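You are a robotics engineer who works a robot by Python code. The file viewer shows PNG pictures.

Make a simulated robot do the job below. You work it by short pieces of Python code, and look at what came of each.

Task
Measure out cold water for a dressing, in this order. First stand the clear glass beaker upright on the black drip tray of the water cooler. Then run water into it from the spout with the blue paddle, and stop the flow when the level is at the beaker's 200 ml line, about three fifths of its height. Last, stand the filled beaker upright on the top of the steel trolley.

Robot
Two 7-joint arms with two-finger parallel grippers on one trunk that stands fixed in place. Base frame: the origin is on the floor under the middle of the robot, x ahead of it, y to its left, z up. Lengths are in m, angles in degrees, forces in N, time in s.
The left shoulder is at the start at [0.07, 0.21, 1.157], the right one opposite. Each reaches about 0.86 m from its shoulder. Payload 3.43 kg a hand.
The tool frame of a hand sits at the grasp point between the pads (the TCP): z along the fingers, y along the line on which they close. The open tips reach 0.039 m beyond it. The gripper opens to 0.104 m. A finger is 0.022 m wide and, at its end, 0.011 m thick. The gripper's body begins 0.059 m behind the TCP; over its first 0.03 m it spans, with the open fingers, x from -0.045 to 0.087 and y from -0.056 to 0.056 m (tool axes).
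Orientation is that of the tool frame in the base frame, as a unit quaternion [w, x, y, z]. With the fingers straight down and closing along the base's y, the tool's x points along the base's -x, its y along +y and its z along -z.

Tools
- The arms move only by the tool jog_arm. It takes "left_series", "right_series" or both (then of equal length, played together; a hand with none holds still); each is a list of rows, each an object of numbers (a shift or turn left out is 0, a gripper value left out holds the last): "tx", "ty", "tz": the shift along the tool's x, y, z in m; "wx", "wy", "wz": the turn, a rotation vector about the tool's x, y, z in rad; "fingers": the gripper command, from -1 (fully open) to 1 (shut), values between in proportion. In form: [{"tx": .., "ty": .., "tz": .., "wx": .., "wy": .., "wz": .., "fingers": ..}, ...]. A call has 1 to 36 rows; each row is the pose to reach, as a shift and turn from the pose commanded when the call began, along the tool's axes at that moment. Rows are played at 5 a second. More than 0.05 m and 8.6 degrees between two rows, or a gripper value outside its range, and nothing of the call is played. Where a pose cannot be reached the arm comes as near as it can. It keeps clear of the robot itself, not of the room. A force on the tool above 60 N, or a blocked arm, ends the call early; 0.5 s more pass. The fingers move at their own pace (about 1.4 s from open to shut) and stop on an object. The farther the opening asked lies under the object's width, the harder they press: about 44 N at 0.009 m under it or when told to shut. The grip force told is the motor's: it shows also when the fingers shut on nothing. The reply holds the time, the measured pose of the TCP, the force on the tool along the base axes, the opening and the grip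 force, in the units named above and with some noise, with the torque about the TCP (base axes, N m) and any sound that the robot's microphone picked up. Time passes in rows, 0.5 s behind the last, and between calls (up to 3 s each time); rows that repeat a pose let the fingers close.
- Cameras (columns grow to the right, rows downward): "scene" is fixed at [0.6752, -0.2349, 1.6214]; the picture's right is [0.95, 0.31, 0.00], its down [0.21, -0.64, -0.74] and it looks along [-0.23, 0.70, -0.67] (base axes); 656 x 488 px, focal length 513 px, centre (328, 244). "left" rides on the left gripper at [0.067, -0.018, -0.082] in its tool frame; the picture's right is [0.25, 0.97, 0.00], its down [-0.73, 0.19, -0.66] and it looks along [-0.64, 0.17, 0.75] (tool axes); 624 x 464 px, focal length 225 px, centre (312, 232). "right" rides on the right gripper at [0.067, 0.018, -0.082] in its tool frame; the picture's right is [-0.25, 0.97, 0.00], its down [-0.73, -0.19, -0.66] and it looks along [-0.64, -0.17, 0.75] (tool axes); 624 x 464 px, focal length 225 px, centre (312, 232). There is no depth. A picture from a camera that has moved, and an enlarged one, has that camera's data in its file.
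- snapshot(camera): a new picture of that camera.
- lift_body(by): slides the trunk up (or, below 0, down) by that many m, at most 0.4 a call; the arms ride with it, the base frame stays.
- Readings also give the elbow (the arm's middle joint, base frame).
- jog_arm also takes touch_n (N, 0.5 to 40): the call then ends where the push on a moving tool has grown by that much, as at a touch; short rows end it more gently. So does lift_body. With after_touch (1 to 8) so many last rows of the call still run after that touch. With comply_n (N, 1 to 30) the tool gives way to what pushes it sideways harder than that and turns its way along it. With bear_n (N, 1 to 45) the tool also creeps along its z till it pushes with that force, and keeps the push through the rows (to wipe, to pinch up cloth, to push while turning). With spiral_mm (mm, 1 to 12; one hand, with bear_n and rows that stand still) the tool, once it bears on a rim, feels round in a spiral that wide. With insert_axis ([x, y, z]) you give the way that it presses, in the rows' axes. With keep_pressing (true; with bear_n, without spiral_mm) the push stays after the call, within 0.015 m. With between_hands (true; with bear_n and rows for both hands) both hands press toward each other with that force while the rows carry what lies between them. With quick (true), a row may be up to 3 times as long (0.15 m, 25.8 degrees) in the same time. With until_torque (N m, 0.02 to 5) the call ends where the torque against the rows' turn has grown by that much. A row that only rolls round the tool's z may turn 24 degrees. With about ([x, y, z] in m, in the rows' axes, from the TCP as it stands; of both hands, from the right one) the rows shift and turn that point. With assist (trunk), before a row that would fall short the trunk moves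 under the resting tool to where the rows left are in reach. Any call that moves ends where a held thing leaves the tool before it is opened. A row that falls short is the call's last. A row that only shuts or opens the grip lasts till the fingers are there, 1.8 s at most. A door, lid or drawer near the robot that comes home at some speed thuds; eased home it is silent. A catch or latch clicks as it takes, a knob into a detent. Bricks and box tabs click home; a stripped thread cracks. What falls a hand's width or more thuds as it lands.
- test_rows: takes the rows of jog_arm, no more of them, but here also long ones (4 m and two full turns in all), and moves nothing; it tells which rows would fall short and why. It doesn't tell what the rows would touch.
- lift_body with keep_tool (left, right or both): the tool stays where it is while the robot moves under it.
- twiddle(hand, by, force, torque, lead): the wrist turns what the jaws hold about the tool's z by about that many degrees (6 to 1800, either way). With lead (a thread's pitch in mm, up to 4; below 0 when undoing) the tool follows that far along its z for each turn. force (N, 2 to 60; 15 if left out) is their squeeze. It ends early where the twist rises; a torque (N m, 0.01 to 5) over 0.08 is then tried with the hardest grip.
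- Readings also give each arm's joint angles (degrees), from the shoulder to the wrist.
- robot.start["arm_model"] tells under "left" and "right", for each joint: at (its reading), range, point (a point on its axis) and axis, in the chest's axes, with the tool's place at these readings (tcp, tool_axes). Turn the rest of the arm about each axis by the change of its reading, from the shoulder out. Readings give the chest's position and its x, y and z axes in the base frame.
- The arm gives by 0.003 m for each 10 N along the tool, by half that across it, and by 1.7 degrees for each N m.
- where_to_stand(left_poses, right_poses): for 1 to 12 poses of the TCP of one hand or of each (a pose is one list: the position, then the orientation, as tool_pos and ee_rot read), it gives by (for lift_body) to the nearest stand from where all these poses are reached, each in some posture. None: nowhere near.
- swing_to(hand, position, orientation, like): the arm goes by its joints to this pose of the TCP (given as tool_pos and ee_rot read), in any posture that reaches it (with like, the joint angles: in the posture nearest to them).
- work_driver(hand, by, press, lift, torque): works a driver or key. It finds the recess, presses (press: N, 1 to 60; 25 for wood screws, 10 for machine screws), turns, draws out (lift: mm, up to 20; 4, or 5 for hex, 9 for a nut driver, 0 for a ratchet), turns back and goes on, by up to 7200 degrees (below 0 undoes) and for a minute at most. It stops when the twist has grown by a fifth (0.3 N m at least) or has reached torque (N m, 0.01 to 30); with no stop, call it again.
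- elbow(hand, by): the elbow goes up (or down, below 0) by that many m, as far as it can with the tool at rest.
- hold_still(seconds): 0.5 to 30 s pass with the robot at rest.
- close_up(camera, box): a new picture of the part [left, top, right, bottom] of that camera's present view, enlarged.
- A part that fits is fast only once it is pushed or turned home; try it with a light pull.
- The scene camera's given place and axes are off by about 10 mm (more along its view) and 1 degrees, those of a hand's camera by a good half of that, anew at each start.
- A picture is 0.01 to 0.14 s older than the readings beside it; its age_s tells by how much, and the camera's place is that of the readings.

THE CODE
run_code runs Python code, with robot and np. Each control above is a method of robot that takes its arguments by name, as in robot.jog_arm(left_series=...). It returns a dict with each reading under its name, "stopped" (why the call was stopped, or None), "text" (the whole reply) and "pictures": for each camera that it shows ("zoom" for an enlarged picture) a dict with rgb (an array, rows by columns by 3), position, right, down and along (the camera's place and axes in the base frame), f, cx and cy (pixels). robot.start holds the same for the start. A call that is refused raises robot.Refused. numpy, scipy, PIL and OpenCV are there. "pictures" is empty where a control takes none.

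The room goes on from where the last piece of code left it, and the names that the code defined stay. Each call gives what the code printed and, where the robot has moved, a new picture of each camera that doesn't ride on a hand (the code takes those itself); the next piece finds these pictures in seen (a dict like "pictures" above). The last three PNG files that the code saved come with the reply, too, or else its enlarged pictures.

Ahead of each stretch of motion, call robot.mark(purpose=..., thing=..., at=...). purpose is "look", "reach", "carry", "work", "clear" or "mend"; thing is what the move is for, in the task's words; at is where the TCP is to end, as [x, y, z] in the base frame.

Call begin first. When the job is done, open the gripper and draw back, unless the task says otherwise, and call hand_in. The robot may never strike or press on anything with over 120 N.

Request:
begin()

```text
The code runs in /workdir/runs/start0.
t: 0.0
left_tool_pos: [0.3581, 0.4493, 1.1207]
left_ee_rot: [-0.001, 0.0, 1.0, 0.0]
left_force: [-0.6, -0.1, 0.7]
left_wrist_torque: [0.01, -0.01, 0.01]
left_grip_width: 0.1039
left_grasp_force: 0.1
left_joint angles: [-2.5, 136.0, 5.2, 111.4, -70.7, 42.5, 122.3]
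left_elbow: [0.1092, 0.453, 1.4125]
right_tool_pos: [0.4453, 0.0192, 1.2811]
right_ee_rot: [0.0, 0.0, 1.0, 0.0]
right_force: [0.4, -0.2, 0.0]
right_wrist_torque: [0.01, 0.02, 0.02]
right_grip_width: 0.1036
right_grasp_force: 0.1
right_joint angles: [157.6, -16.2, -138.8, 63.2, -80.8, 86.7, 142.9]
right_elbow: [0.2189, -0.0916, 1.4556]
trunk travel left (down, up): [-0.652, 0.288]
chest position: [0.003, 0.0027, 1.1566]
chest axes: [[1.0, 0.0, -0.0027], [0.0, 1.0, -0.0022], [0.0027, 0.0022, 1.0]]
at 0 s; pictures: scene
```

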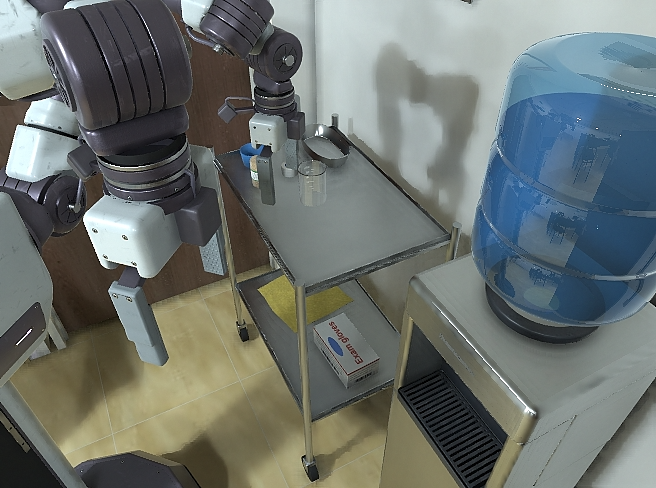

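```python
import json
from PIL import Image
print(robot.start.keys())
print(robot.start['arm_model'])
P={}
for c in ['left','right','scene']:
    r=robot.snapshot(camera=c)
    p=r['pictures'][c]; P[c]=p
    print(c,{k:v for k,v in p.items() if k!='rgb'})
    Image.fromarray(p['rgb']).resize((p['rgb'].shape[1]*2,p['rgb'].shape[0]*2),Image.LANCZOS).save(c+'.png')
```

```text
dict_keys(['stopped', 'text', 't', 'left_tool_pos', 'left_ee_rot', 'left_force', 'left_wrist_torque', 'left_grip_width', 'left_grasp_force', 'left_joint angles', 'left_elbow', 'right_tool_pos', 'right_ee_rot', 'right_force', 'right_wrist_torque', 'right_grip_width', 'right_grasp_force', 'right_joint angles', 'right_elbow', 'trunk travel left (down, up)', 'chest position', 'chest axes', 'pictures', 'arm_model'])
{'left': {'at': [-2.49, 135.99, 5.25, 111.39, -70.65, 42.46, 122.28], 'range': [[-66.0, 170.0], [-23.0, 147.0], [-147.0, 147.0], [2.0, 144.0], [-84.0, 84.0], [-115.0, 115.0], [-172.0, 172.0]], 'point': [[0.0668, 0.1362, 0.0007], [0.0668, 0.2069, 0.0009], [0.07, 0.2808, 0.0776], [0.1075, 0.4511, 0.2573], [0.3242, 0.3998, 0.224], [0.3518, 0.4432, 0.1684], [0.352, 0.4434, 0.1134]], 'axis': [[0.0, -1.0, -0.0022], [0.9992, 0.0001, -0.0407], [-0.0293, -0.6931, -0.7202], [0.0632, 0.7178, -0.6934], [-0.3911, -0.6214, -0.6789], [-0.8454, 0.5342, -0.0019], [-0.0044, -0.0035, 1.0]], 'slides': [False, False, False, False, False, False, False], 'tcp': [0.3526, 0.4439, -0.0311], 'tool_axes': [[-1.0, 0.0001, -0.0044], [0.0001, 1.0, 0.0035], [0.0044, 0.0035, -1.0]]}, 'right': {'at': [157.65, -16.18, -138.76, 63.19, -80.79, 86.68, 142.9], 'range': [[-66.0, 170.0], [-23.0, 147.0], [-147.0, 147.0], [2.0, 144.0], [-84.0, 84.0], [-115.0, 115.0], [-172.0, 172.0]], 'point': [[0.0669, -0.1414, 0.0001], [0.0669, -0.2121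, -0.0001], [0.1055, -0.1826, 0.0948], [0.2147, -0.0946, 0.3022], [0.3773, 0.0583, 0.3319], [0.4376, 0.0127, 0.3276], [0.4379, 0.013, 0.2726]], 'axis': [[0.0, -1.0, -0.0022], [0.9259, 0.0009, -0.3778], [0.3628, 0.2767, 0.8898], [-0.6896, 0.722, 0.0566], [0.0411, -0.039, 0.9984], [0.6033, 0.7975, 0.0063], [0.005, 0.0041, -1.0]], 'slides': [False, False, False, False, False, False, False], 'tcp': [0.4386, 0.0136, 0.1281], 'tool_axes': [[-1.0, 0.0002, -0.005], [0.0002, 1.0, 0.0041], [0.005, 0.0041, -1.0]]}}
left {'position': array([0.293 , 0.4317, 1.2023]), 'right': array([-2.522e-01,  9.677e-01, -5.000e-04]), 'down': array([0.7297, 0.1905, 0.6567]), 'along': array([ 0.6356,  0.1652, -0.7542]), 'f': 224.6, 'cx': 312.0, 'cy': 232.0, 'age_s': 0.04}
right {'position': array([0.379 , 0.0368, 1.3632]), 'right': array([ 0.2522,  0.9676, -0.0013]), 'down': array([ 0.7309, -0.1896,  0.6556]), 'along': array([ 0.6341, -0.1664, -0.7551]), 'f': 224.6, 'cx': 312.0, 'cy': 232.0, 'age_s': 0.041}
scene {'position': array([ 0.6752, -0.2349,  1.6214]), 'right': array([0.9513, 0.3082, 0.    ]), 'down': array([ 0.2073, -0.6398, -0.74  ]), 'along': array([-0.2281,  0.704 , -0.6726]), 'f': 512.8, 'cx': 328.0, 'cy': 244.0, 'age_s': 0.096}
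at 0 s; pictures: left.png, right.png, scene.png
```

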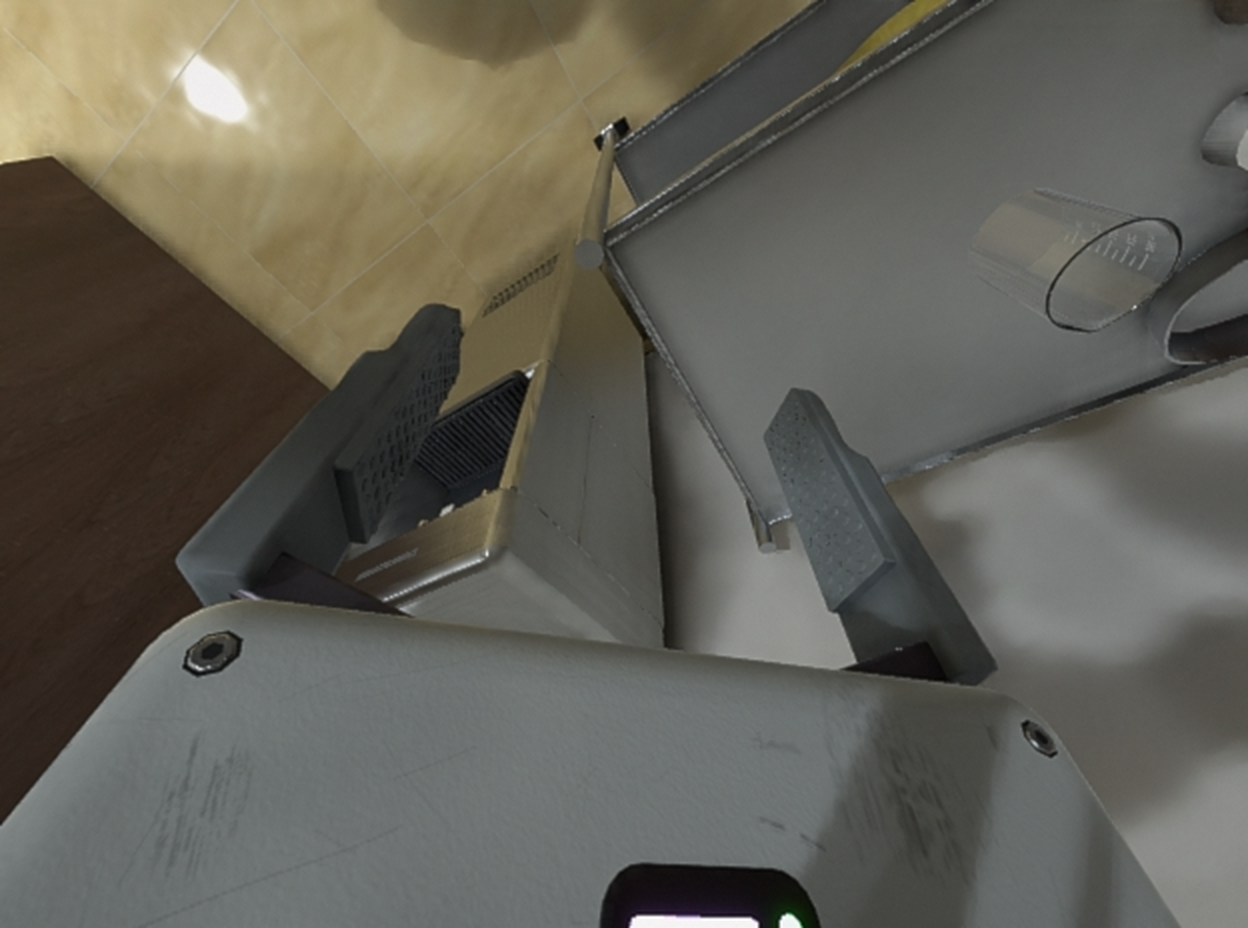

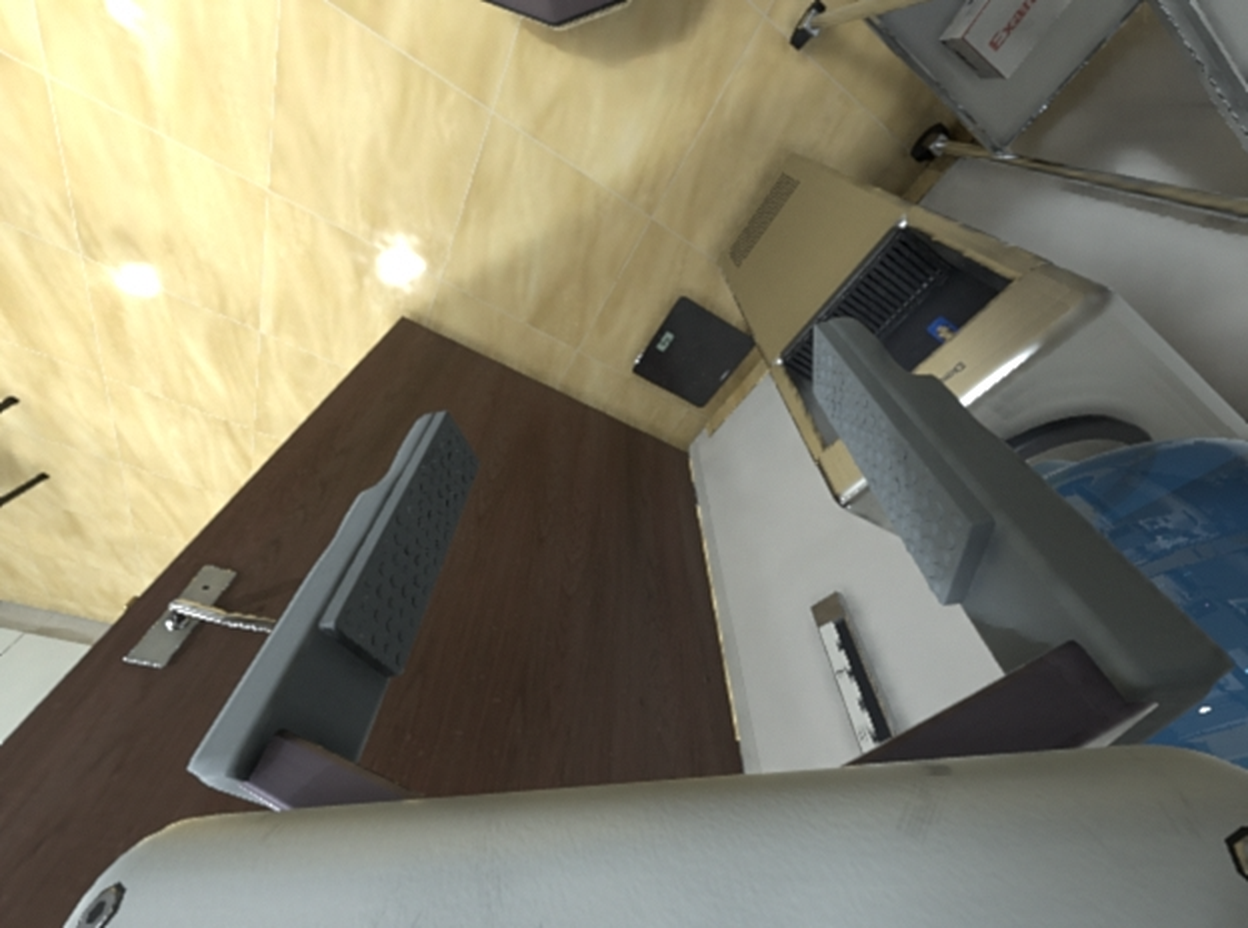

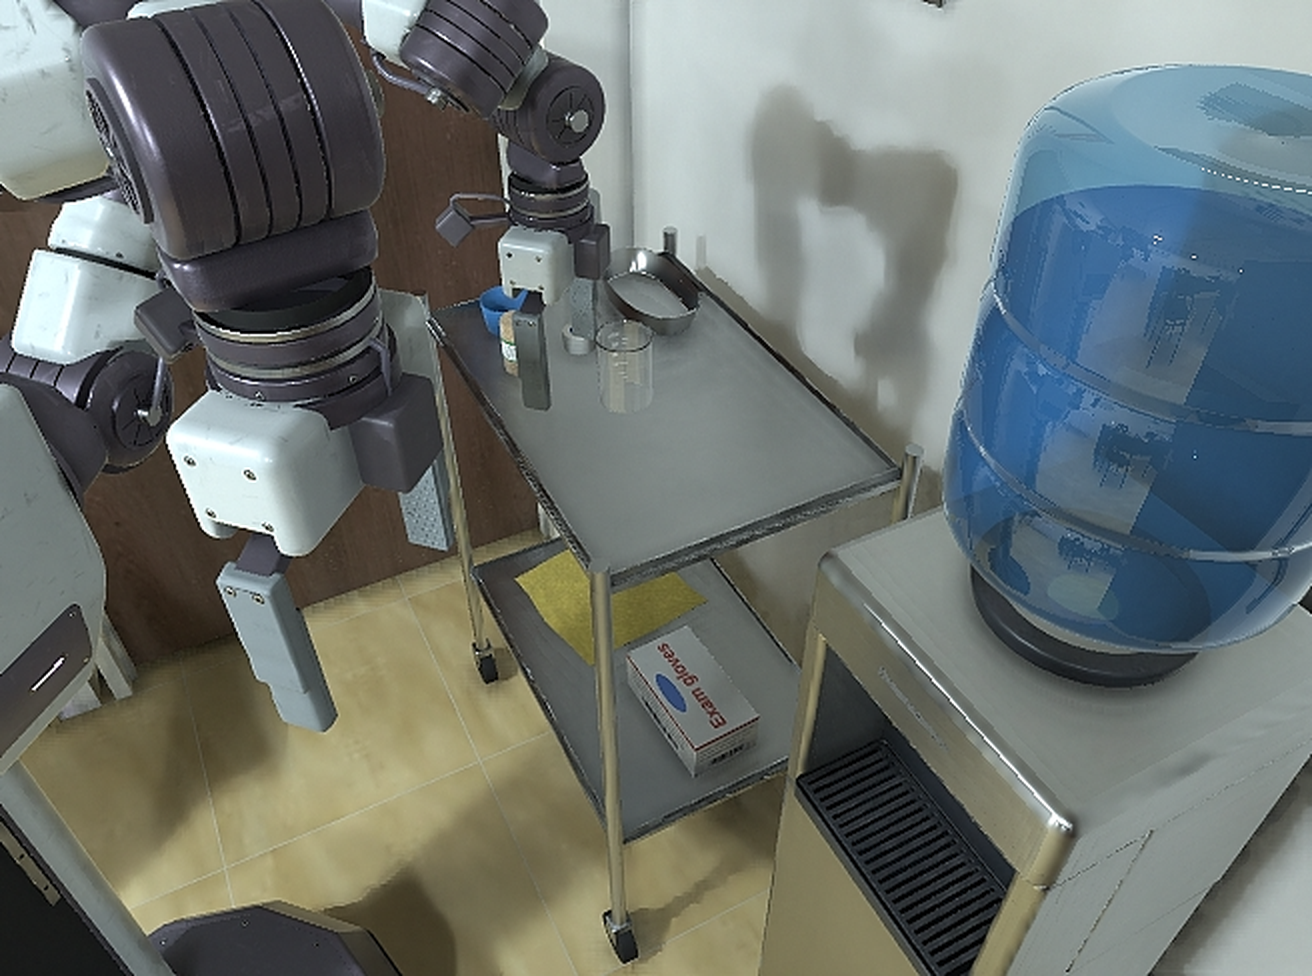

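```python
Z={}
def cu(name,cam,box):
    r=robot.close_up(camera=cam,box=box); p=r['pictures']['zoom']; Z[name]=p
    print(name,p['rgb'].shape,{k:v for k,v in p.items() if k in('f','cx','cy')})
    Image.fromarray(p['rgb']).save(name+'.png'); return p
cu('s_beaker','scene',[232,110,372,220])
cu('r_cool','right',[370,90,570,260])
cu('l_cool','left',[160,160,320,320])
```

```text
s_beaker (488, 656, 3) {'f': 2274.8, 'cx': 443.3, 'cy': 594.5}
r_cool (464, 624, 3) {'f': 613.0, 'cx': -119.2, 'cy': 387.6}
l_cool (464, 624, 3) {'f': 651.3, 'cx': 520.8, 'cy': 208.8}
at 0 s; pictures: s_beaker.png, r_cool.png, l_cool.png
```

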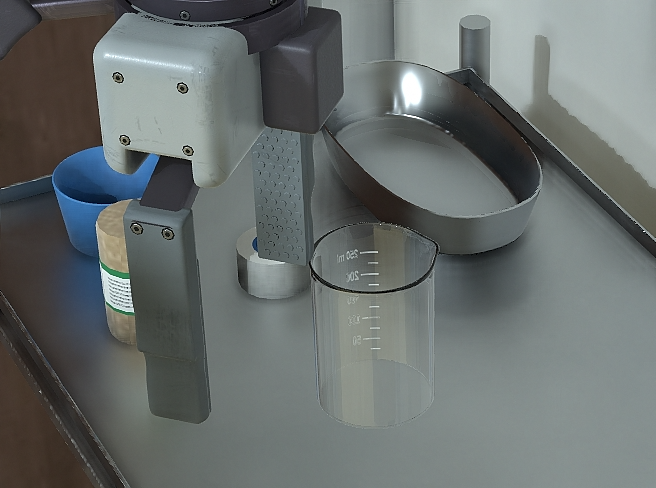

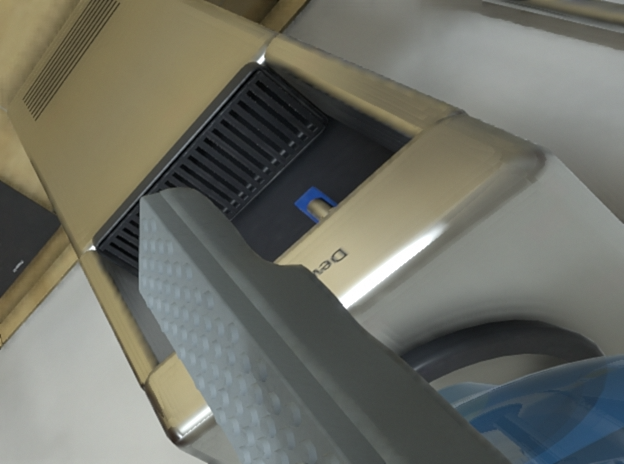

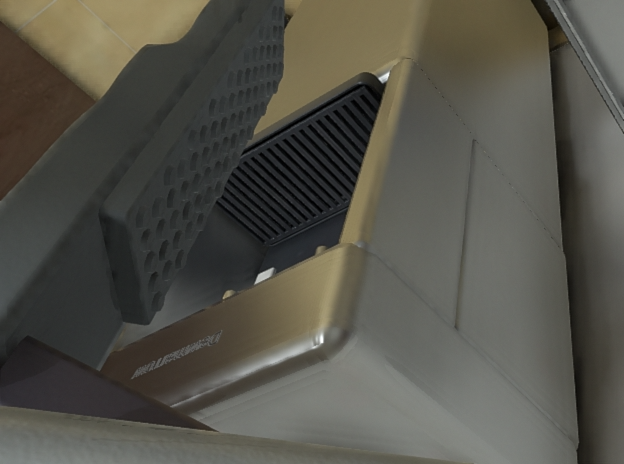

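```python
np.set_printoptions(precision=4,suppress=True)
def ray(p,u,v):
    d=np.array(p['along'])+np.array(p['right'])*(u-p['cx'])/p['f']+np.array(p['down'])*(v-p['cy'])/p['f']
    return np.array(p['position']),d/np.linalg.norm(d)
def tri(*obs):
    A=np.zeros((3,3));b=np.zeros(3);R=[ray(*o) for o in obs]
    for o,d in R:
        M=np.eye(3)-np.outer(d,d);A+=M;b+=M@o
    x=np.linalg.solve(A,b)
    return x,[round(float(np.linalg.norm(np.cross(x-o,d))),4) for o,d in R]
def onz(p,u,v,z):
    o,d=ray(p,u,v);return o+d*(z-o[2])/d[2]
def proj(p,X):
    d=np.asarray(X)-np.array(p['position']);z=d@np.array(p['along'])
    return np.stack([p['cx']+p['f']*(d@np.array(p['right']))/z,p['cy']+p['f']*(d@np.array(p['down']))/z],-1)
S,L,Rr=P['scene'],P['left'],P['right']
h=lambda p,u,v:(p,u/2,v/2)
print('post near',tri(h(S,600,566),h(L,590,252)))
print('post wall',tri(h(S,914,451),h(L,768,547)))
print('cool TL',tri(h(S,826,560),h(L,495,555),h(Rr,1108,292)))
print('cool TR',tri(h(S,1066,828),h(Rr,843,500)))
print('tray FL',tri(h(S,800,778),h(Rr,903,227)))
print('tray BL',tri(h(S,885,740),h(Rr,950,270)))
print('rim',tri((Z['s_beaker'],374,258),h(L,1113,274)))
print('base',tri((Z['s_beaker'],376,393),h(L,1020,247)))
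print('wheel',tri(h(S,624,945),h(Rr,803,32)))
cu('l_beaker','left',[470,70,610,180])
cu('s_tray','scene',[380,300,560,488])
cu('r_pad','right',[440,135,510,190])
```

```text
post near (array([0.396 , 0.4338, 0.856 ]), [0.0024, 0.0024])
post wall (array([0.6788, 0.7188, 0.8515]), [0.0034, 0.0034])
cool TL (array([0.6232, 0.4058, 0.9669]), [0.0017, 0.0042, 0.0031])
cool TR (array([0.8307, 0.198 , 0.9743]), [0.0007, 0.0007])
tray FL (array([0.6359, 0.3764, 0.6668]), [0.0016, 0.0016])
tray BL (array([0.7143, 0.4502, 0.6692]), [0.0008, 0.0008])
rim (array([0.3093, 0.7638, 0.9051]), [0.0032, 0.0032])
base (array([0.3136, 0.7588, 0.821 ]), [0.002, 0.002])
wheel (array([0.4089, 0.4294, 0.0002]), [0.0025, 0.0025])
l_beaker (464, 624, 3) {'f': 947.4, 'cx': -649.7, 'cy': 683.3}
s_tray (488, 656, 3) {'f': 1331.0, 'cx': -40.6, 'cy': -145.4}
r_pad (464, 624, 3) {'f': 1894.8, 'cx': -1063.1, 'cy': 818.3}
at 0 s; pictures: l_beaker.png, s_tray.png, r_pad.png
```

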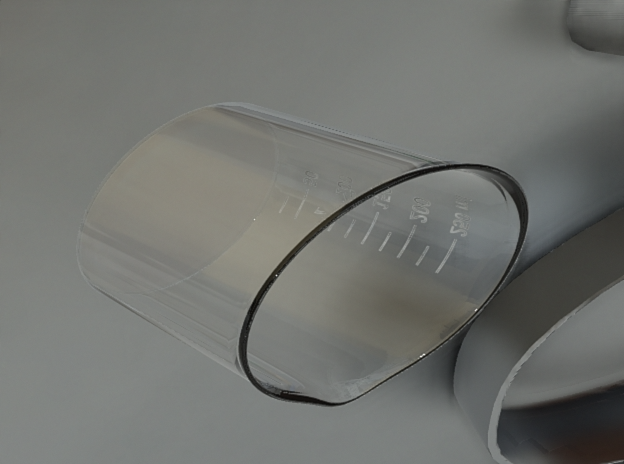

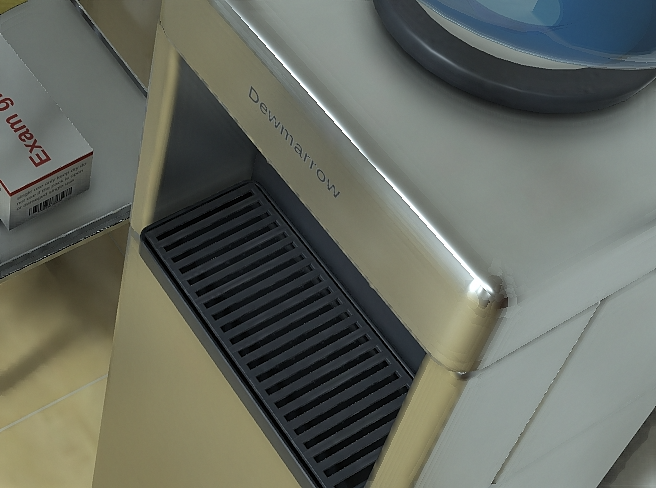

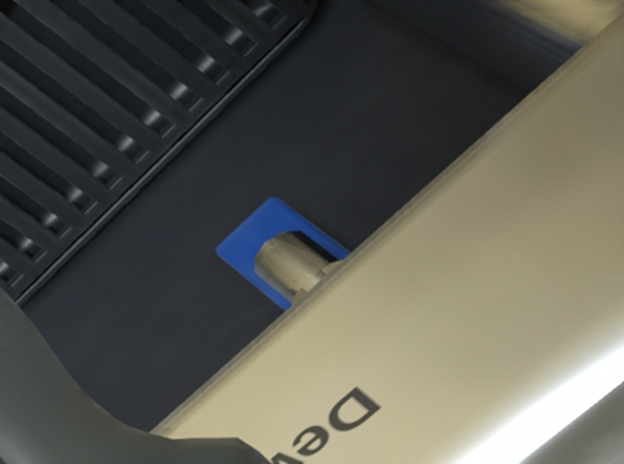

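```python
cu('s_rgrip','scene',[40,170,300,380])
cu('l_tips','left',[180,120,460,320])
cu('r_tips','right',[140,120,520,360])
```

```text
s_rgrip (488, 656, 3) {'f': 1191.6, 'cx': 695.2, 'cy': 172.0}
l_tips (464, 624, 3) {'f': 500.5, 'cx': 294.2, 'cy': 258.7}
r_tips (464, 624, 3) {'f': 368.8, 'cx': 282.4, 'cy': 218.9}
at 0 s; pictures: s_rgrip.png, l_tips.png, r_tips.png
```

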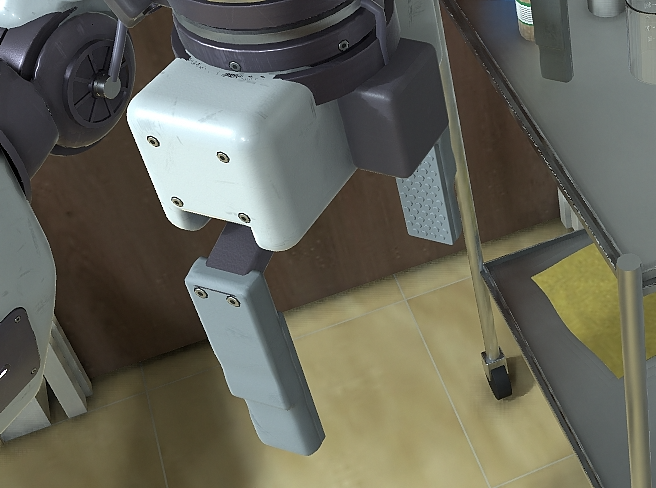

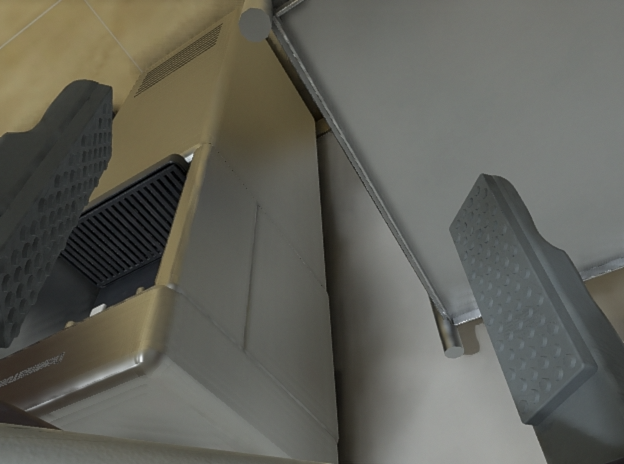

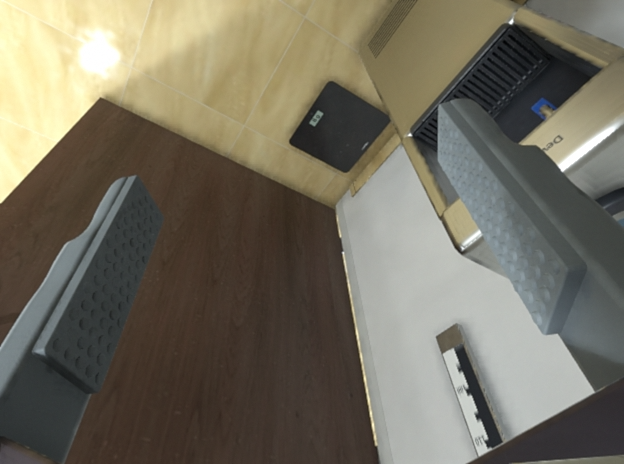

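```python
from scipy.spatial.transform import Rotation as Rot, Slerp
from scipy.optimize import least_squares
import cv2
def q2R(q): return Rot.from_quat([q[1],q[2],q[3],q[0]]).as_matrix()
def R2q(R): q=Rot.from_matrix(R).as_quat(); return [q[3],q[0],q[1],q[2]]
def pose(r,hd): return np.array(r[hd+'_tool_pos']),q2R(r[hd+'_ee_rot'])
st=robot.start
for hd,nm in(('left','l_tips'),('right','r_tips')):
    p,R=pose(st,hd)
    print(hd,'cam in tool',R.T@(Z[nm]['position']-p),R.T@Z[nm]['right'],R.T@Z[nm]['down'],R.T@Z[nm]['along'])
    for y in(-.052,.052):
        for x in(.011,-.011):
            print(x,y,proj(Z[nm],p+R@[x,y,.039]),proj(Z['s_rgrip' if hd=='right' else 's_beaker'],p+R@[x,y,.039]))
cu('l_f1','left',[150,140,290,280]);cu('l_f2','left',[350,180,490,320]);cu('r_f2','right',[370,150,530,310])
```

```text
left cam in tool [ 0.0653 -0.0176 -0.0815] [0.2522 0.9677 0.001 ] [-0.7284  0.1905 -0.6582] [-0.6371  0.1652  0.7529]
0.011 -0.052 [98.1198 64.8633] [140.947  406.0282]
-0.011 -0.052 [ 97.9055 145.2252] [193.4571 416.8586]
0.011 0.052 [491.0268 161.7104] [240.359 262.152]
-0.011 0.052 [454.3152 223.9138] [289.3485 271.3942]
right cam in tool [ 0.0663  0.0176 -0.0821] [-0.2522  0.9676  0.0013] [-0.7309 -0.1896 -0.6556] [-0.6341 -0.1664  0.7551]
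0.011 -0.052 [140.2082 150.0534] [255.59   439.2203]
-0.011 -0.052 [166.7134 195.3747] [306.4085 454.3667]
0.011 0.052 [427.0982  79.9815] [389.5052 251.13  ]
-0.011 0.052 [427.3037 138.3791] [434.4669 262.3327]
l_f1 (464, 624, 3) {'f': 744.4, 'cx': 616.9, 'cy': 304.9}
l_f2 (464, 624, 3) {'f': 744.4, 'cx': -45.9, 'cy': 172.3}
r_f2 (464, 624, 3) {'f': 651.3, 'cx': -88.2, 'cy': 237.8}
at 0 s; pictures: l_f1.png, l_f2.png, r_f2.png
```

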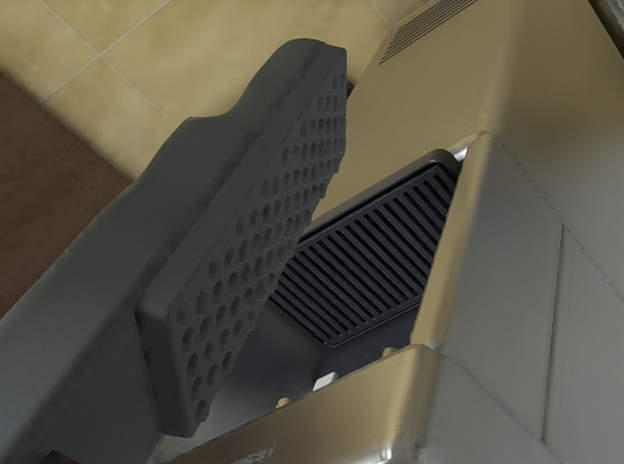

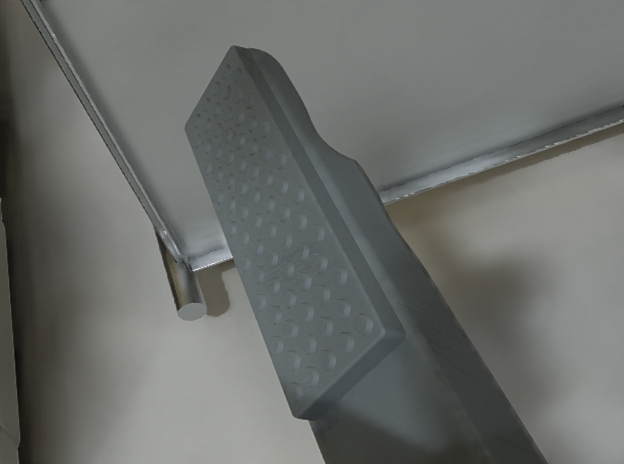

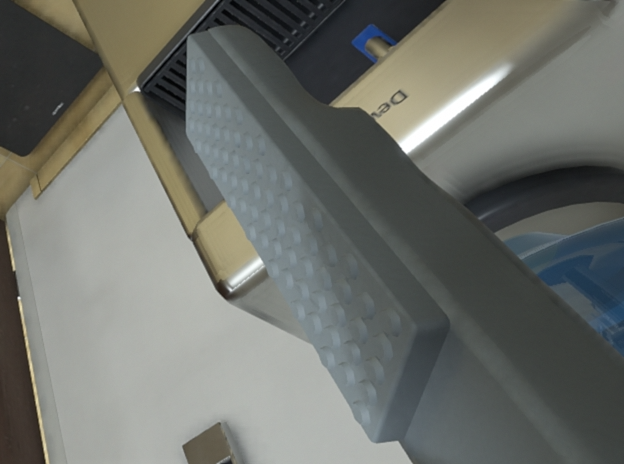

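```python
CAL={c:np.zeros(6) for c in('scene','left','right')}
def fix(p,cam,cal=None):
    c=(cal or CAL)[cam]
    M=np.stack([p['right'],p['down'],p['along']],1)
    M2=M@Rot.from_rotvec(c[3:]).as_matrix()
    return dict(p,position=np.array(p['position'])+M@c[:3],right=M2[:,0],down=M2[:,1],along=M2[:,2])
# finger obs: cam,pic,hand,sx,sy,tip?,u,v
FO=[('left','l_f1','left',1,-1,1,346,50),('left','l_f1','left',-1,-1,1,346,150),('left','l_f1','left',1,-1,0,168,322),('left','l_f1','left',-1,-1,0,193,436),
('left','l_f2','left',1,1,1,233,46),('left','l_f2','left',-1,1,1,185,127),('left','l_f2','left',1,1,0,388,330),('left','l_f2','left',-1,1,0,297,417),
('right','r_f2','right',1,1,1,188,36),('right','r_f2','right',-1,1,1,187,134),('right','r_f2','right',1,1,0,420,329),('right','r_f2','right',-1,1,0,373,441),
('right','r_tips','right',1,-1,1,135,177),('right','r_tips','right',-1,-1,1,164,221),('right','r_tips','right',1,-1,0,45,352),('right','r_tips','right',-1,-1,0,95,392),
('scene','s_rgrip','right',1,1,1,408,235),('scene','s_rgrip','right',-1,1,1,449,245),('scene','s_rgrip','right',-1,-1,1,325,438),
('scene','s_beaker','left',1,1,1,259,258),('scene','s_beaker','left',-1,1,1,305,265),('scene','s_beaker','left',-1,-1,1,211,411)]
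PO={ 'post1':[('scene',S,300,283),('left',Z['l_tips'],255,25),('scene',Z['s_rgrip'],629,262)],
'post2':[('scene',S,457,225.5),('left',Z['l_f2'],191,311)],
'seamL':[('scene',Z['s_tray'],160,22),('left',Z['l_f1'],436,349),('right',Z['r_cool'],460,113)],
'seamR':[('scene',Z['s_tray'],462,375),('right',Z['r_cool'],141,389)],
'trayBL':[('scene',Z['s_tray'],251,182),('right',Z['r_cool'],328,124)],
'trayFL':[('scene',Z['s_tray'],143,233),('right',Z['r_cool'],259,67),('left',Z['l_f1'],441,163)],
'alcTL':[('scene',Z['s_tray'],179,52),('right',Z['r_cool'],415,137),('left',Z['l_f1'],411,345)],
'alcTR':[('scene',Z['s_tray'],427,353),('right',Z['r_cool'],161,364)],
}
def BA(verbose=True):
    names=list(PO); X0=[tri(*[(fix(p,c),u,v) for c,p,u,v in PO[n]])[0] for n in names]
    x0=np.concatenate([CAL['scene'],CAL['left'],CAL['right'],[.0105,.039,-.02],np.ravel(X0)])
    def res(x,show=False):
        cal={'scene':x[:6],'left':x[6:12],'right':x[12:18]};w,zt,zb=x[18:21];X=x[21:].reshape(-1,3)
        r=[x[:3]/[.008,.008,.012],x[3:6]/.012,x[6:9]/.006,x[9:12]/.008,x[12:15]/.006,x[15:18]/.008,[(w-.0105)/.0007,(zt-.039)/.001]]
        for c,nm,hd,sx,sy,tip,u,v in FO:
            p,R=pose(st,hd);e=proj(fix(Z[nm],c,cal),p+R@[sx*w,sy*.052,zt if tip else zb])-[u,v]
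            r.append(e/4)
            if show:print(nm,e.round(1),end='; ')
        for n,Xi in zip(names,X):
            es=[]
            for c,p,u,v in PO[n]:
                e=proj(fix(p,c,cal),Xi)-[u,v];r.append(e/max(1.,p['f']/400));es.append(e.round(1).tolist())
            if show:print('\n',n,Xi,es,end='')
        return np.concatenate(r)
    s=least_squares(res,x0,loss='soft_l1');x=s.x
    CAL.update(scene=x[:6],left=x[6:12],right=x[12:18])
    if verbose:res(x,True)
    print('\n',CAL,x[18:21])
    return dict(zip(names,x[21:].reshape(-1,3)))
X=BA()
```

```text
l_f1 [ 0.6 -0.2]; l_f1 [-1.1  2.3]; l_f1 [ 0.9 -6.6]; l_f1 [-0.9  1.4]; l_f2 [ 0.2 -0.1]; l_f2 [ 1.2 -0.4]; l_f2 [-1.8  2.5]; l_f2 [ 1.1 -0.4]; r_f2 [ 1.5 -0. ]; r_f2 [ 0.6 -0.7]; r_f2 [-3.3  0.4]; r_f2 [1.8 1.7]; r_tips [ 1.8 -2. ]; r_tips [-1.  -3.7]; r_tips [-1.8 -0.9]; r_tips [2.  0.3]; s_rgrip [-0.2  3.2]; s_rgrip [0.5 3.3]; s_rgrip [-0.5 -2.5]; s_beaker [ 0.2 -0.3]; s_beaker [-0.3  1.1]; s_beaker [-0.6 -2. ]; 
 post1 [0.3914 0.4304 0.8565] [[-0.2, -0.1], [-0.0, -0.0], [0.7, 0.3]]
 post2 [0.6738 0.7124 0.8572] [[-0.1, 0.3], [0.1, 0.2]]
 seamL [0.6139 0.403  0.8913] [[1.5, -5.1], [-0.2, -0.8], [-0.1, 0.2]]
 seamR [0.8296 0.188  0.8901] [[-1.9, 5.0], [1.4, 0.5]]
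 trayBL [0.7041 0.4454 0.6706] [[0.7, -1.5], [-0.4, -0.2]]
 trayFL [0.6281 0.3686 0.668 ] [[-0.3, 1.4], [0.7, 0.5], [-0.2, -0.6]]
 alcTL [0.6312 0.3869 0.8768] [[-0.1, 0.2], [-0.5, -1.0], [0.3, 1.6]]
 alcTR [0.8143 0.2099 0.8744] [[1.0, -1.8], [-0.6, -0.3]]
 {'scene': array([-0.0061,  0.0094, -0.0036,  0.007 , -0.0009,  0.0008]), 'left': array([-0.0009, -0.002 , -0.0079, -0.0031, -0.    ,  0.006 ]), 'right': array([-0.0014, -0.0089,  0.007 ,  0.0042,  0.0019,  0.0003])} [ 0.0102  0.0388 -0.0291]
at 0 s; pictures: none, as the robot has not moved
```

```python
sb=fix(Z['s_beaker'],'scene');lb=fix(Z['l_beaker'],'left')
rim=[(sb,[(311,262),(370,293),(375,223),(330,285),(410,286),(335,230)]),(lb,[(243,345),(255,385),(300,246),(380,190),(470,166),(525,215),(500,285)])]
bas=[(sb,[(375,428),(320,403),(433,398),(345,423),(410,421)]),(lb,[(78,250),(110,172),(170,120),(220,103),(95,285)])]
def f(x):
    r=[]
    for obs,z,rad in((rim,x[2],x[4]),(bas,x[3],x[5])):
        for p,pts in obs:
            for u,v in pts:r.append(np.linalg.norm(onz(p,u,v,z)[:2]-x[:2])-rad)
    return np.array(r)
s=least_squares(f,[.31,.76,.905,.81,.035,.035]);print(s.x,s.fun.round(4))
Sf,Lf,Rf=fix(S,'scene'),fix(L,'left'),fix(Rr,'right')
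print('trolley corner floor',tri((Sf,449,236),(fix(Z['l_f2'],'left'),183,255)))
for n,(u,v) in dict(far_front=(215,160),far_back=(335,127),near=(300,283),wall=(451,236)).items():print(n,onz(Sf,u,v,.83))
for n,(u,v) in dict(tape=(272,282),bandage=(135,330),cup=(110,240),dish_front=(470,255),dish_l=(375,215)).items():print(n,onz(sb,u,v,s.x[3]))
# marks
def oncyl(p,u,v,c,rad,far=True):
    o,d=ray(p,u,v);a=d[:2]@d[:2];b=2*(o[:2]-c[:2])@d[:2];cc=(o[:2]-c[:2])@(o[:2]-c[:2])-rad**2
    t=(-b+(1 if far else -1)*np.sqrt(b*b-4*a*cc))/(2*a);X=o+t*d
    return X,np.degrees(np.arctan2(X[1]-c[1],X[0]-c[0]))
for n,(u,v) in {'250':(447,256),'200':(406,244),'150':(368,232),'50':(301,209)}.items():print(n,oncyl(lb,u,v,s.x,.035))
for n,(u,v) in {'250':(370,252),'200':(370,275),'100':(371,317),'50':(372,339)}.items():print(n,oncyl(sb,u,v,s.x,.035))
print('lip',onz(sb,438,247,s.x[2])-[*s.x[:2],0])
sv=X['seamR']-X['seamL'];sv[2]=0;sv/=np.linalg.norm(sv);nv=np.array([-sv[1],sv[0],0]);print(sv,nv)
O=(X['alcTL']+X['alcTR'])/2;O[2]=0
CF=np.stack([sv,nv,[0,0,1]],1)
toC=lambda P_:(np.asarray(P_)-O)@CF
frC=lambda c:O+CF@np.asarray(c,float)
print(O)
for n in X:print(n,toC(X[n]))
rp=fix(Z['r_pad'],'right');lf=fix(Z['l_f1'],'left')
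sp,e=tri((rp,274,251),(lf,388,351));print('spout',sp,toC(sp),e)
for nn in(.06,.07,.08,.09,.1):
    out=[]
    for p,u,v in((rp,215,248),(rp,273,195),(lf,316,380),(lf,334,372)):
        o,d=ray(p,u,v);t=(nn-(o-O)@nv)/(d@nv);out.append(toC(o+t*d))
    print(out)
```

```text
[0.3058 0.7573 0.9129 0.8189 0.035  0.0332] [ 0.0002  0.0003 -0.0005  0.0012  0.0001  0.0005  0.0001  0.0003 -0.0003
 -0.0011 -0.0011 -0.0005  0.0009  0.0002  0.0014 -0.0004  0.0007 -0.0001
 -0.0004 -0.001  -0.0003 -0.0001  0.0001]
trolley corner floor (array([0.6598, 0.7117, 0.8179]), [0.0042, 0.0042])
far_front [-0.0115  0.829   0.83  ]
far_back [0.2543 1.1107 0.83  ]
near [0.3822 0.4537 0.83  ]
wall [0.6656 0.7047 0.83  ]
tape [0.2058 0.8454 0.8189]
bandage [0.1455 0.7721 0.8189]
cup [0.0905 0.858  0.8189]
dish_front [0.3137 0.9119 0.8189]
dish_l [0.2414 0.9374 0.8189]
250 (array([0.2934, 0.7901, 0.8936]), np.float64(110.79769591688395))
200 (array([0.2941, 0.7903, 0.8788]), np.float64(109.53995037777345))
150 (array([0.2946, 0.7905, 0.8638]), np.float64(108.67144478647545))
50 (array([0.2951, 0.7907, 0.8341]), np.float64(107.82691823548213))
250 (array([0.2917, 0.7894, 0.8933]), np.float64(113.74635820953957))
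200 (array([0.2914, 0.7892, 0.8776]), np.float64(114.33126544546298))
100 (array([0.2913, 0.7892, 0.8482]), np.float64(114.46310736188163))
50 (array([0.2915, 0.7893, 0.8325]), np.float64(114.07242596969041))
lip [0.0308 0.0203 0.9129]
[ 0.7084 -0.7058  0.    ] [0.7058 0.7084 0.    ]
[0.7227 0.2984 0.    ]
post1 [-0.3278 -0.1403  0.8565]
post2 [-0.3268  0.2588  0.8572]
seamL [-0.1509 -0.0028  0.8913]
seamR [ 0.1536 -0.0028  0.8901]
trayBL [-0.1169  0.091   0.6706]
trayFL [-0.1166 -0.0171  0.668 ]
alcTL [-0.1273 -0.0019  0.8768]
alcTR [0.1273 0.0019 0.8744]
spout [0.7099 0.3623 0.8111] [-0.0541  0.0362  0.8111] [0.001, 0.001]
[array([-0.0444,  0.06  ,  0.765 ]), array([-0.065 ,  0.06  ,  0.7653]), array([0.0648, 0.06  , 0.7632]), array([0.043 , 0.06  , 0.7643])]
[array([-0.0441,  0.07  ,  0.753 ]), array([-0.0652,  0.07  ,  0.7533]), array([0.0817, 0.07  , 0.7471]), array([0.0591, 0.07  , 0.7482])]
[array([-0.0437,  0.08  ,  0.741 ]), array([-0.0653,  0.08  ,  0.7414]), array([0.0986, 0.08  , 0.7309]), array([0.0753, 0.08  , 0.7321])]
[array([-0.0434,  0.09  ,  0.729 ]), array([-0.0654,  0.09  ,  0.7294]), array([0.1156, 0.09  , 0.7148]), array([0.0914, 0.09  , 0.7161])]
[array([-0.0431,  0.1   ,  0.7171]), array([-0.0655,  0.1   ,  0.7174]), array([0.1325, 0.1   , 0.6987]), array([0.1076, 0.1   , 0.7   ])]
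at 0 s; pictures: none, as the robot has not moved
```

```python
BK=s.x.copy()
AM=st['arm_model']
def fk(q,hd='left',r=None,dz=0,allp=False):
    r=r or st;m=AM[hd];Rm=np.eye(3);t=np.zeros(3);pts=[]
    for i in range(7):
        a=np.array(m['axis'][i]);a=a/np.linalg.norm(a);p=np.array(m['point'][i])
        pts.append(Rm@p+t)
        Ri=Rot.from_rotvec(a*np.radians(q[i]-m['at'][i])).as_matrix()
        t=t+Rm@(p-Ri@p);Rm=Rm@Ri
    C=np.array(r['chest axes']).T;c=np.array(r['chest position'])+[0,0,dz]
    p=C@(Rm@m['tcp']+t)+c;R=C@Rm@np.array(m['tool_axes']).T
    if allp:return p,R,np.array(pts)@C.T+c
    return p,R
print(fk(st['left_joint angles'],allp=True))
def TR(az,tilt,roll=0):
    a,t=np.radians([az,tilt]);z=np.array([np.cos(a)*np.cos(t),np.sin(a)*np.cos(t),-np.sin(t)])
    y=np.array([np.sin(a),-np.cos(a),0]);x=np.cross(y,z)
    return np.stack([x,y,z],1)@Rot.from_rotvec([0,0,np.radians(roll)]).as_matrix()
rng=np.array(AM['left']['range'])
def ik(p,R,q0,dz=0,r=None,w=1e-3,hd='left'):
    mid=rng.mean(1);half=(rng[:,1]-rng[:,0])/2
    def f(q):
        a,B=fk(q,hd,r,dz);return np.concatenate([(a-p),.3*Rot.from_matrix(B@R.T).as_rotvec(),w*((q-mid)/half)**3])
    s=least_squares(f,np.clip(q0,rng[:,0]+1,rng[:,1]-1),bounds=(rng[:,0],rng[:,1]),x_scale=50,max_nfev=60)
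    return s.x,np.linalg.norm(s.fun[:6])
G=np.array([BK[0],BK[1],.869])
poses={'pre':(G-.11*TR(65,15)[:,2],TR(65,15)),'grasp':(G,TR(65,15)),'front':(frC([-.054,-.12,.76]),TR(45,15)),'place':(frC([-.054,.025,.719]),TR(45,15)),'press':(frC([-.065,.025,.79]),TR(25,5))}
rs=np.random.RandomState(0)
for dz in(0,-.1,-.2):
    print('dz',dz)
    for n,(p,R) in poses.items():
        for q0 in([20,60,0,100,0,0,0],[20,30,-30,100,0,-40,-60]):
            q,e=ik(p,R,q0,dz);pts=fk(q,dz=dz,allp=True)[2]
            print(' ',n,q.round(0),round(e,4),'elb',pts[3].round(2),'wr',pts[4].round(2))
print(robot.where_to_stand(left_poses=[list(p)+R2q(R) for p,R in poses.values()])['text'])
```

```text
(array([0.3551, 0.4467, 1.1234]), array([[-1.    , -0.0013, -0.0001],
       [-0.0013,  1.    ,  0.0013],
       [ 0.0001,  0.0013, -1.    ]]), array([[0.0698, 0.1389, 1.1568],
       [0.0698, 0.2096, 1.1569],
       [0.0732, 0.2837, 1.2334],
       [0.1112, 0.4543, 1.4126],
       [0.3278, 0.4031, 1.3787],
       [0.3552, 0.4464, 1.3229],
       [0.3551, 0.4465, 1.2679]]))
dz 0
  pre [-37. 108. -28. 123. -51. -91.  28.] 0.0 elb [0.15 0.55 1.22] wr [0.22 0.49 1.01]
  pre [ -36.   29.   32.  124.   40.  -52. -156.] 0.0 elb [-0.09  0.4   0.9 ] wr [0.13 0.44 0.91]
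  grasp [-11.  98. -60.  99.  35. -65. -56.] 0.0 elb [0.09 0.56 1.18] wr [0.16 0.59 0.97]
  grasp [ -35.   45.   30.   99.   26.  -46. -129.] 0.0 elb [-0.05  0.47  0.94] wr [0.16 0.55 0.9 ]
  front [  57.   25.  -96.   81.  -33. -102.  -29.] 0.0 elb [0.35 0.33 0.97] wr [0.46 0.16 0.87]
  front [  57.   25.  -96.   81.  -33. -102.  -29.] 0.0 elb [0.35 0.33 0.97] wr [0.46 0.16 0.87]
  place [ 48.  17. -89.  37.  33. -61. -91.] 0.0 elb [0.33 0.29 0.92] wr [0.49 0.24 0.78]
  place [ 48.  17. -89.  37.  33. -61. -91.] 0.0 elb [0.33 0.29 0.92] wr [0.49 0.24 0.78]
  press [  44.   33.  -86.   62.   54.  -43. -116.] 0.0 elb [0.29 0.38 0.93] wr [0.44 0.3  0.79]
  press [  44.   33.  -86.   62.   54.  -43. -116.] 0.0 elb [0.29 0.38 0.93] wr [0.44 0.3  0.79]
dz -0.1
  pre [-15. 122. -43. 134. -56. -82.  32.] 0.0 elb [0.14 0.52 1.22] wr [0.22 0.48 1.01]
  pre [ -18.   23.   61.  134.   -6.  -70. -147.] 0.0 elb [-0.02  0.37  0.75] wr [0.13 0.47 0.9 ]
  grasp [  3. 114. -66. 110.  14. -63. -40.] 0.0 elb [0.08 0.55 1.18] wr [0.18 0.58 0.98]
  grasp [ -31.   43.   50.  110.    4.  -57. -129.] 0.0 elb [-0.04  0.47  0.84] wr [0.16 0.56 0.89]
  front [  60.   32.  -89.   98.  -20. -111.  -52.] 0.0 elb [0.35 0.37 0.9 ] wr [0.45 0.18 0.85]
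  front [  60.   32.  -89.   98.  -20. -111.  -52.] 0.0 elb [0.35 0.37 0.9 ] wr [0.45 0.18 0.85]
  place [ 58.  30. -95.  66.  36. -78. -98.] 0.0 elb [0.34 0.36 0.88] wr [0.5  0.26 0.76]
  place [ 58.  30. -95.  66.  36. -78. -98.] 0.0 elb [0.34 0.36 0.88] wr [0.5  0.26 0.76]
  press [  50.   42.  -83.   83.   55.  -53. -128.] 0.0 elb [0.29 0.42 0.87] wr [0.45 0.3  0.77]
  press [  54.   42.  -90.   83.   55.  -55. -123.] 0.0 elb [0.3  0.43 0.89] wr [0.45 0.31 0.78]
dz -0.2
  pre [ 29. 129. -53. 138. -53. -64.  -1.] 0.0 elb [-0.01  0.5   1.15] wr [0.17 0.47 1.02]
  pre [ -66.   62.   56.  139.   82.  -89. -172.] 0.0019 elb [-0.05  0.54  0.88] wr [0.16 0.47 0.88]
  grasp [ 56. 118. -74. 115. -23. -57. -49.] 0.0 elb [-0.04  0.54  1.04] wr [0.17 0.58 0.97]
  grasp [ -19.   49.   68.  114.  -42.  -68. -108.] 0.0 elb [0.01 0.5  0.75] wr [0.15 0.58 0.91]
  front [  69.   36.  -89.  109.    0. -115.  -76.] 0.006 elb [0.35 0.4  0.85] wr [0.44 0.19 0.82]
  front [  69.   36.  -89.  109.    0. -115.  -76.] 0.006 elb [0.35 0.4  0.85] wr [0.44 0.19 0.82]
  place [ 72.  37. -87.  81. -35. -87. -46.] 0.0 elb [0.36 0.4  0.87] wr [0.53 0.26 0.82]
  place [ 72.  37. -87.  81. -35. -87. -46.] 0.0 elb [0.36 0.4  0.87] wr [0.53 0.26 0.82]
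  press [  65.   49.  -90.   96.   48.  -66. -125.] 0.0 elb [0.3  0.46 0.85] wr [0.46 0.31 0.77]
  press [  69.   49.  -96.   96.   47.  -67. -120.] 0.0 elb [0.31 0.46 0.86] wr [0.46 0.32 0.78]
by: -0.1
at 0 s; pictures: scene
```

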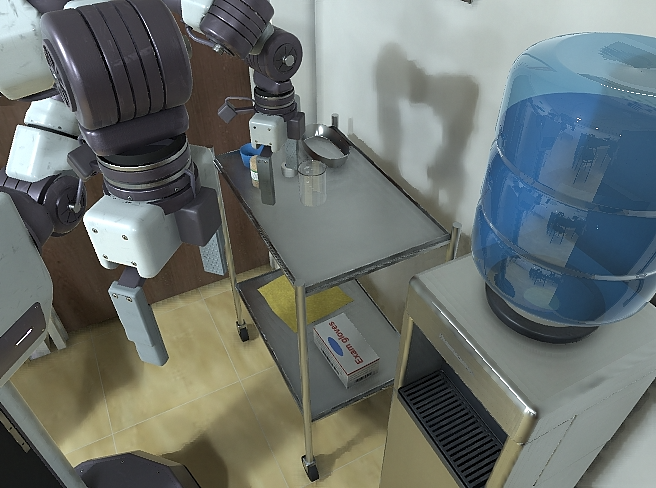

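```python
POST=np.array([.391,.430,.857])
def dtrol(P_):
    c=toC(P_)  # trolley box: s -0.92..-0.317, n -0.15..0.27, z<0.84, post to .857
    d=np.maximum(np.maximum(np.array([-.93,-.15,0])-c,c-np.array([-.317,.27,.838])),0)
    d2=np.array([c[0]+.328,c[1]+.140,max(c[2]-.857,0)])
    return min(np.linalg.norm(d),np.linalg.norm(d2)-.011)
def clear(q,dz=0,r=None):
    p,R,pts=fk(q,dz=dz,r=r,allp=True);ch=[pts[1],pts[3],pts[4],pts[5],pts[6],p-.06*R[:,2]]
    return [round(min(dtrol(a+(b-a)*t) for t in np.linspace(0,1,12)),3) for a,b in zip(ch,ch[1:])]
def ik3(p,R,j3,q0,dz):
    def f(q):
        a,B=fk(q,dz=dz);return np.concatenate([(a-p),.3*Rot.from_matrix(B@R.T).as_rotvec(),[.01*(q[2]-j3)]])
    s=least_squares(f,np.clip(q0,rng[:,0]+1,rng[:,1]-1),bounds=(rng[:,0],rng[:,1]),x_scale=50,max_nfev=40)
    return s.x,np.linalg.norm(s.fun)
for dz in(0,-.06):
    print('dz',dz)
    for n in('front','place','press'):
        p,R=poses[n];q=[20,40,-40,70,40,-60,-60]
        for j3 in(-30,-50,-70,-90,-110,-130,-145):
            q,e=ik3(p,R,j3,q,dz)
            if e<1e-3:print(' ',n,q.round(0),'elb',fk(q,dz=dz,allp=True)[2][3].round(2),np.array(clear(q,dz)))
def rows_to(p0,R0,pl):
    out=[]
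    for it in pl:
        p,R=it[:2];t=R0.T@(p-p0);w=Rot.from_matrix(R0.T@R).as_rotvec()
        d=dict(tx=t[0],ty=t[1],tz=t[2],wx=w[0],wy=w[1],wz=w[2]);d={k:float(v) for k,v in d.items()}
        if len(it)>2 and it[2] is not None:d['fingers']=float(it[2])
        out.append(d)
    return out
p0,R0=pose(st,'left')
r=robot.test_rows(left_series=rows_to(p0,R0,[(poses['pre'][0]+[0,0,.04],poses['pre'][1]),poses['grasp'],(G+[0,0,.09],TR(65,15)),(frC([-.2,-.17,.95]),TR(45,15)),poses['front'],poses['place']]))
print({k:v for k,v in r.items() if k!='pictures'})
```

```text
dz 0
  front [  63.   19. -130.   76.   57. -104.  -91.] elb [0.37 0.3  0.98] [0.171 0.167 0.238 0.285 0.264]
  place [  42.    1.  -30.   21.   52.  -16. -142.] elb [0.33 0.2  0.91] [0.237 0.228 0.262 0.263 0.263]
  place [  42.    5.  -50.   23.   50.  -31. -128.] elb [0.32 0.22 0.9 ] [0.218 0.208 0.247 0.263 0.263]
  place [  43.   11.  -70.   29.   45.  -47. -112.] elb [0.32 0.25 0.91] [0.189 0.179 0.224 0.263 0.263]
  place [ 48.  18. -90.  38.  33. -61. -90.] elb [0.33 0.29 0.93] [0.159 0.148 0.203 0.263 0.263]
  place [  59.   20. -110.   44.   -3.  -69.  -48.] elb [0.36 0.3  0.97] [0.164 0.151 0.213 0.263 0.263]
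  place [  65.   11. -130.   36.  -36.  -59.   -6.] elb [0.38 0.25 0.99] [0.214 0.205 0.259 0.263 0.263]
  place [  65.    4. -145.   29.  -45.  -47.   10.] elb [0.38 0.22 0.99] [0.238 0.23  0.263 0.263 0.263]
  press [  24.   19.  -30.   66.   40.  -17. -153.] elb [0.23 0.31 0.86] [0.189 0.143 0.168 0.184 0.203]
  press [  30.   26.  -50.   64.   48.  -26. -139.] elb [0.25 0.34 0.88] [0.157 0.12  0.156 0.184 0.203]
  press [  37.   31.  -70.   63.   52.  -35. -126.] elb [0.27 0.37 0.91] [0.135 0.099 0.142 0.184 0.203]
  press [  46.   34.  -90.   62.   54.  -45. -113.] elb [0.29 0.38 0.94] [0.126 0.082 0.127 0.184 0.203]
  press [  55.   34. -110.   63.   52.  -55.  -98.] elb [0.32 0.39 0.97] [0.132 0.075 0.115 0.184 0.203]
  press [  65.   33. -130.   65.   45.  -65.  -79.] elb [0.34 0.38 1.01] [0.156 0.083 0.111 0.184 0.203]
  press [  74.   29. -145.   68.   28.  -72.  -55.] elb [0.37 0.37 1.05] [0.19  0.108 0.123 0.184 0.203]
dz -0.06
  front [  72.   23. -130.   90.   47. -110.  -85.] elb [0.38 0.33 0.98] [0.147 0.145 0.235 0.285 0.264]
  place [  36.    6.  -30.   49.   57.  -29. -159.] elb [0.3  0.23 0.82] [0.207 0.203 0.261 0.263 0.263]
  place [  39.   13.  -50.   48.   58.  -43. -144.] elb [0.31 0.27 0.84] [0.174 0.172 0.246 0.263 0.263]
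  place [  44.   19.  -70.   50.   54.  -57. -127.] elb [0.32 0.3  0.86] [0.14  0.138 0.222 0.263 0.263]
  place [  52.   25.  -90.   56.   40.  -70. -102.] elb [0.33 0.33 0.89] [0.107 0.105 0.198 0.263 0.263]
  place [  68.   26. -110.   60.  -21.  -76.  -35.] elb [0.37 0.34 0.96] [0.132 0.127 0.222 0.263 0.263]
  place [  75.   15. -130.   52.  -51.  -62.    5.] elb [0.4  0.28 0.99] [0.192 0.191 0.263 0.263 0.263]
  place [  77.    8. -145.   49.  -57.  -51.   21.] elb [0.41 0.24 0.99] [0.224 0.221 0.263 0.263 0.263]
  press [  25.   22.  -30.   79.   41.  -27. -158.] elb [0.23 0.33 0.8 ] [0.173 0.131 0.165 0.184 0.203]
  press [  31.   31.  -50.   77.   48.  -35. -145.] elb [0.25 0.37 0.84] [0.131 0.104 0.152 0.184 0.203]
  press [  40.   36.  -70.   76.   53.  -43. -132.] elb [0.27 0.4  0.87] [0.103 0.08  0.138 0.184 0.203]
  press [  50.   39.  -90.   76.   55.  -51. -120.] elb [0.3  0.41 0.91] [0.1   0.061 0.125 0.184 0.203]
  press [  61.   40. -110.   76.   54.  -60. -106.] elb [0.32 0.42 0.95] [0.105 0.053 0.114 0.184 0.203]
  press [  73.   38. -130.   77.   48.  -68.  -87.] elb [0.35 0.41 0.99] [0.132 0.065 0.109 0.184 0.203]
  press [  83.   34. -145.   80.   31.  -74.  -62.] elb [0.37 0.39 1.03] [0.171 0.094 0.117 0.184 0.203]
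{'stopped': None, 'text': 'left hand would fall short: row 1, 2, 4, 5, 6 (row 1: joint 1, 5 at its end (1 is at the shoulder); short by 0.033 m and 15.0 degrees; another posture of the arm reaches the last pose; with assist the robot looks for a place from which the rows are in reach)', 'left hand would fall short': 'row 1, 2, 4, 5, 6 (row 1: joint 1, 5 at its end (1 is at the shoulder); short by 0.033 m and 15.0 degrees; another posture of the arm reaches the last pose; with assist the robot looks for a place from which the rows are in reach)'}
at 0 s; pictures: scene
```

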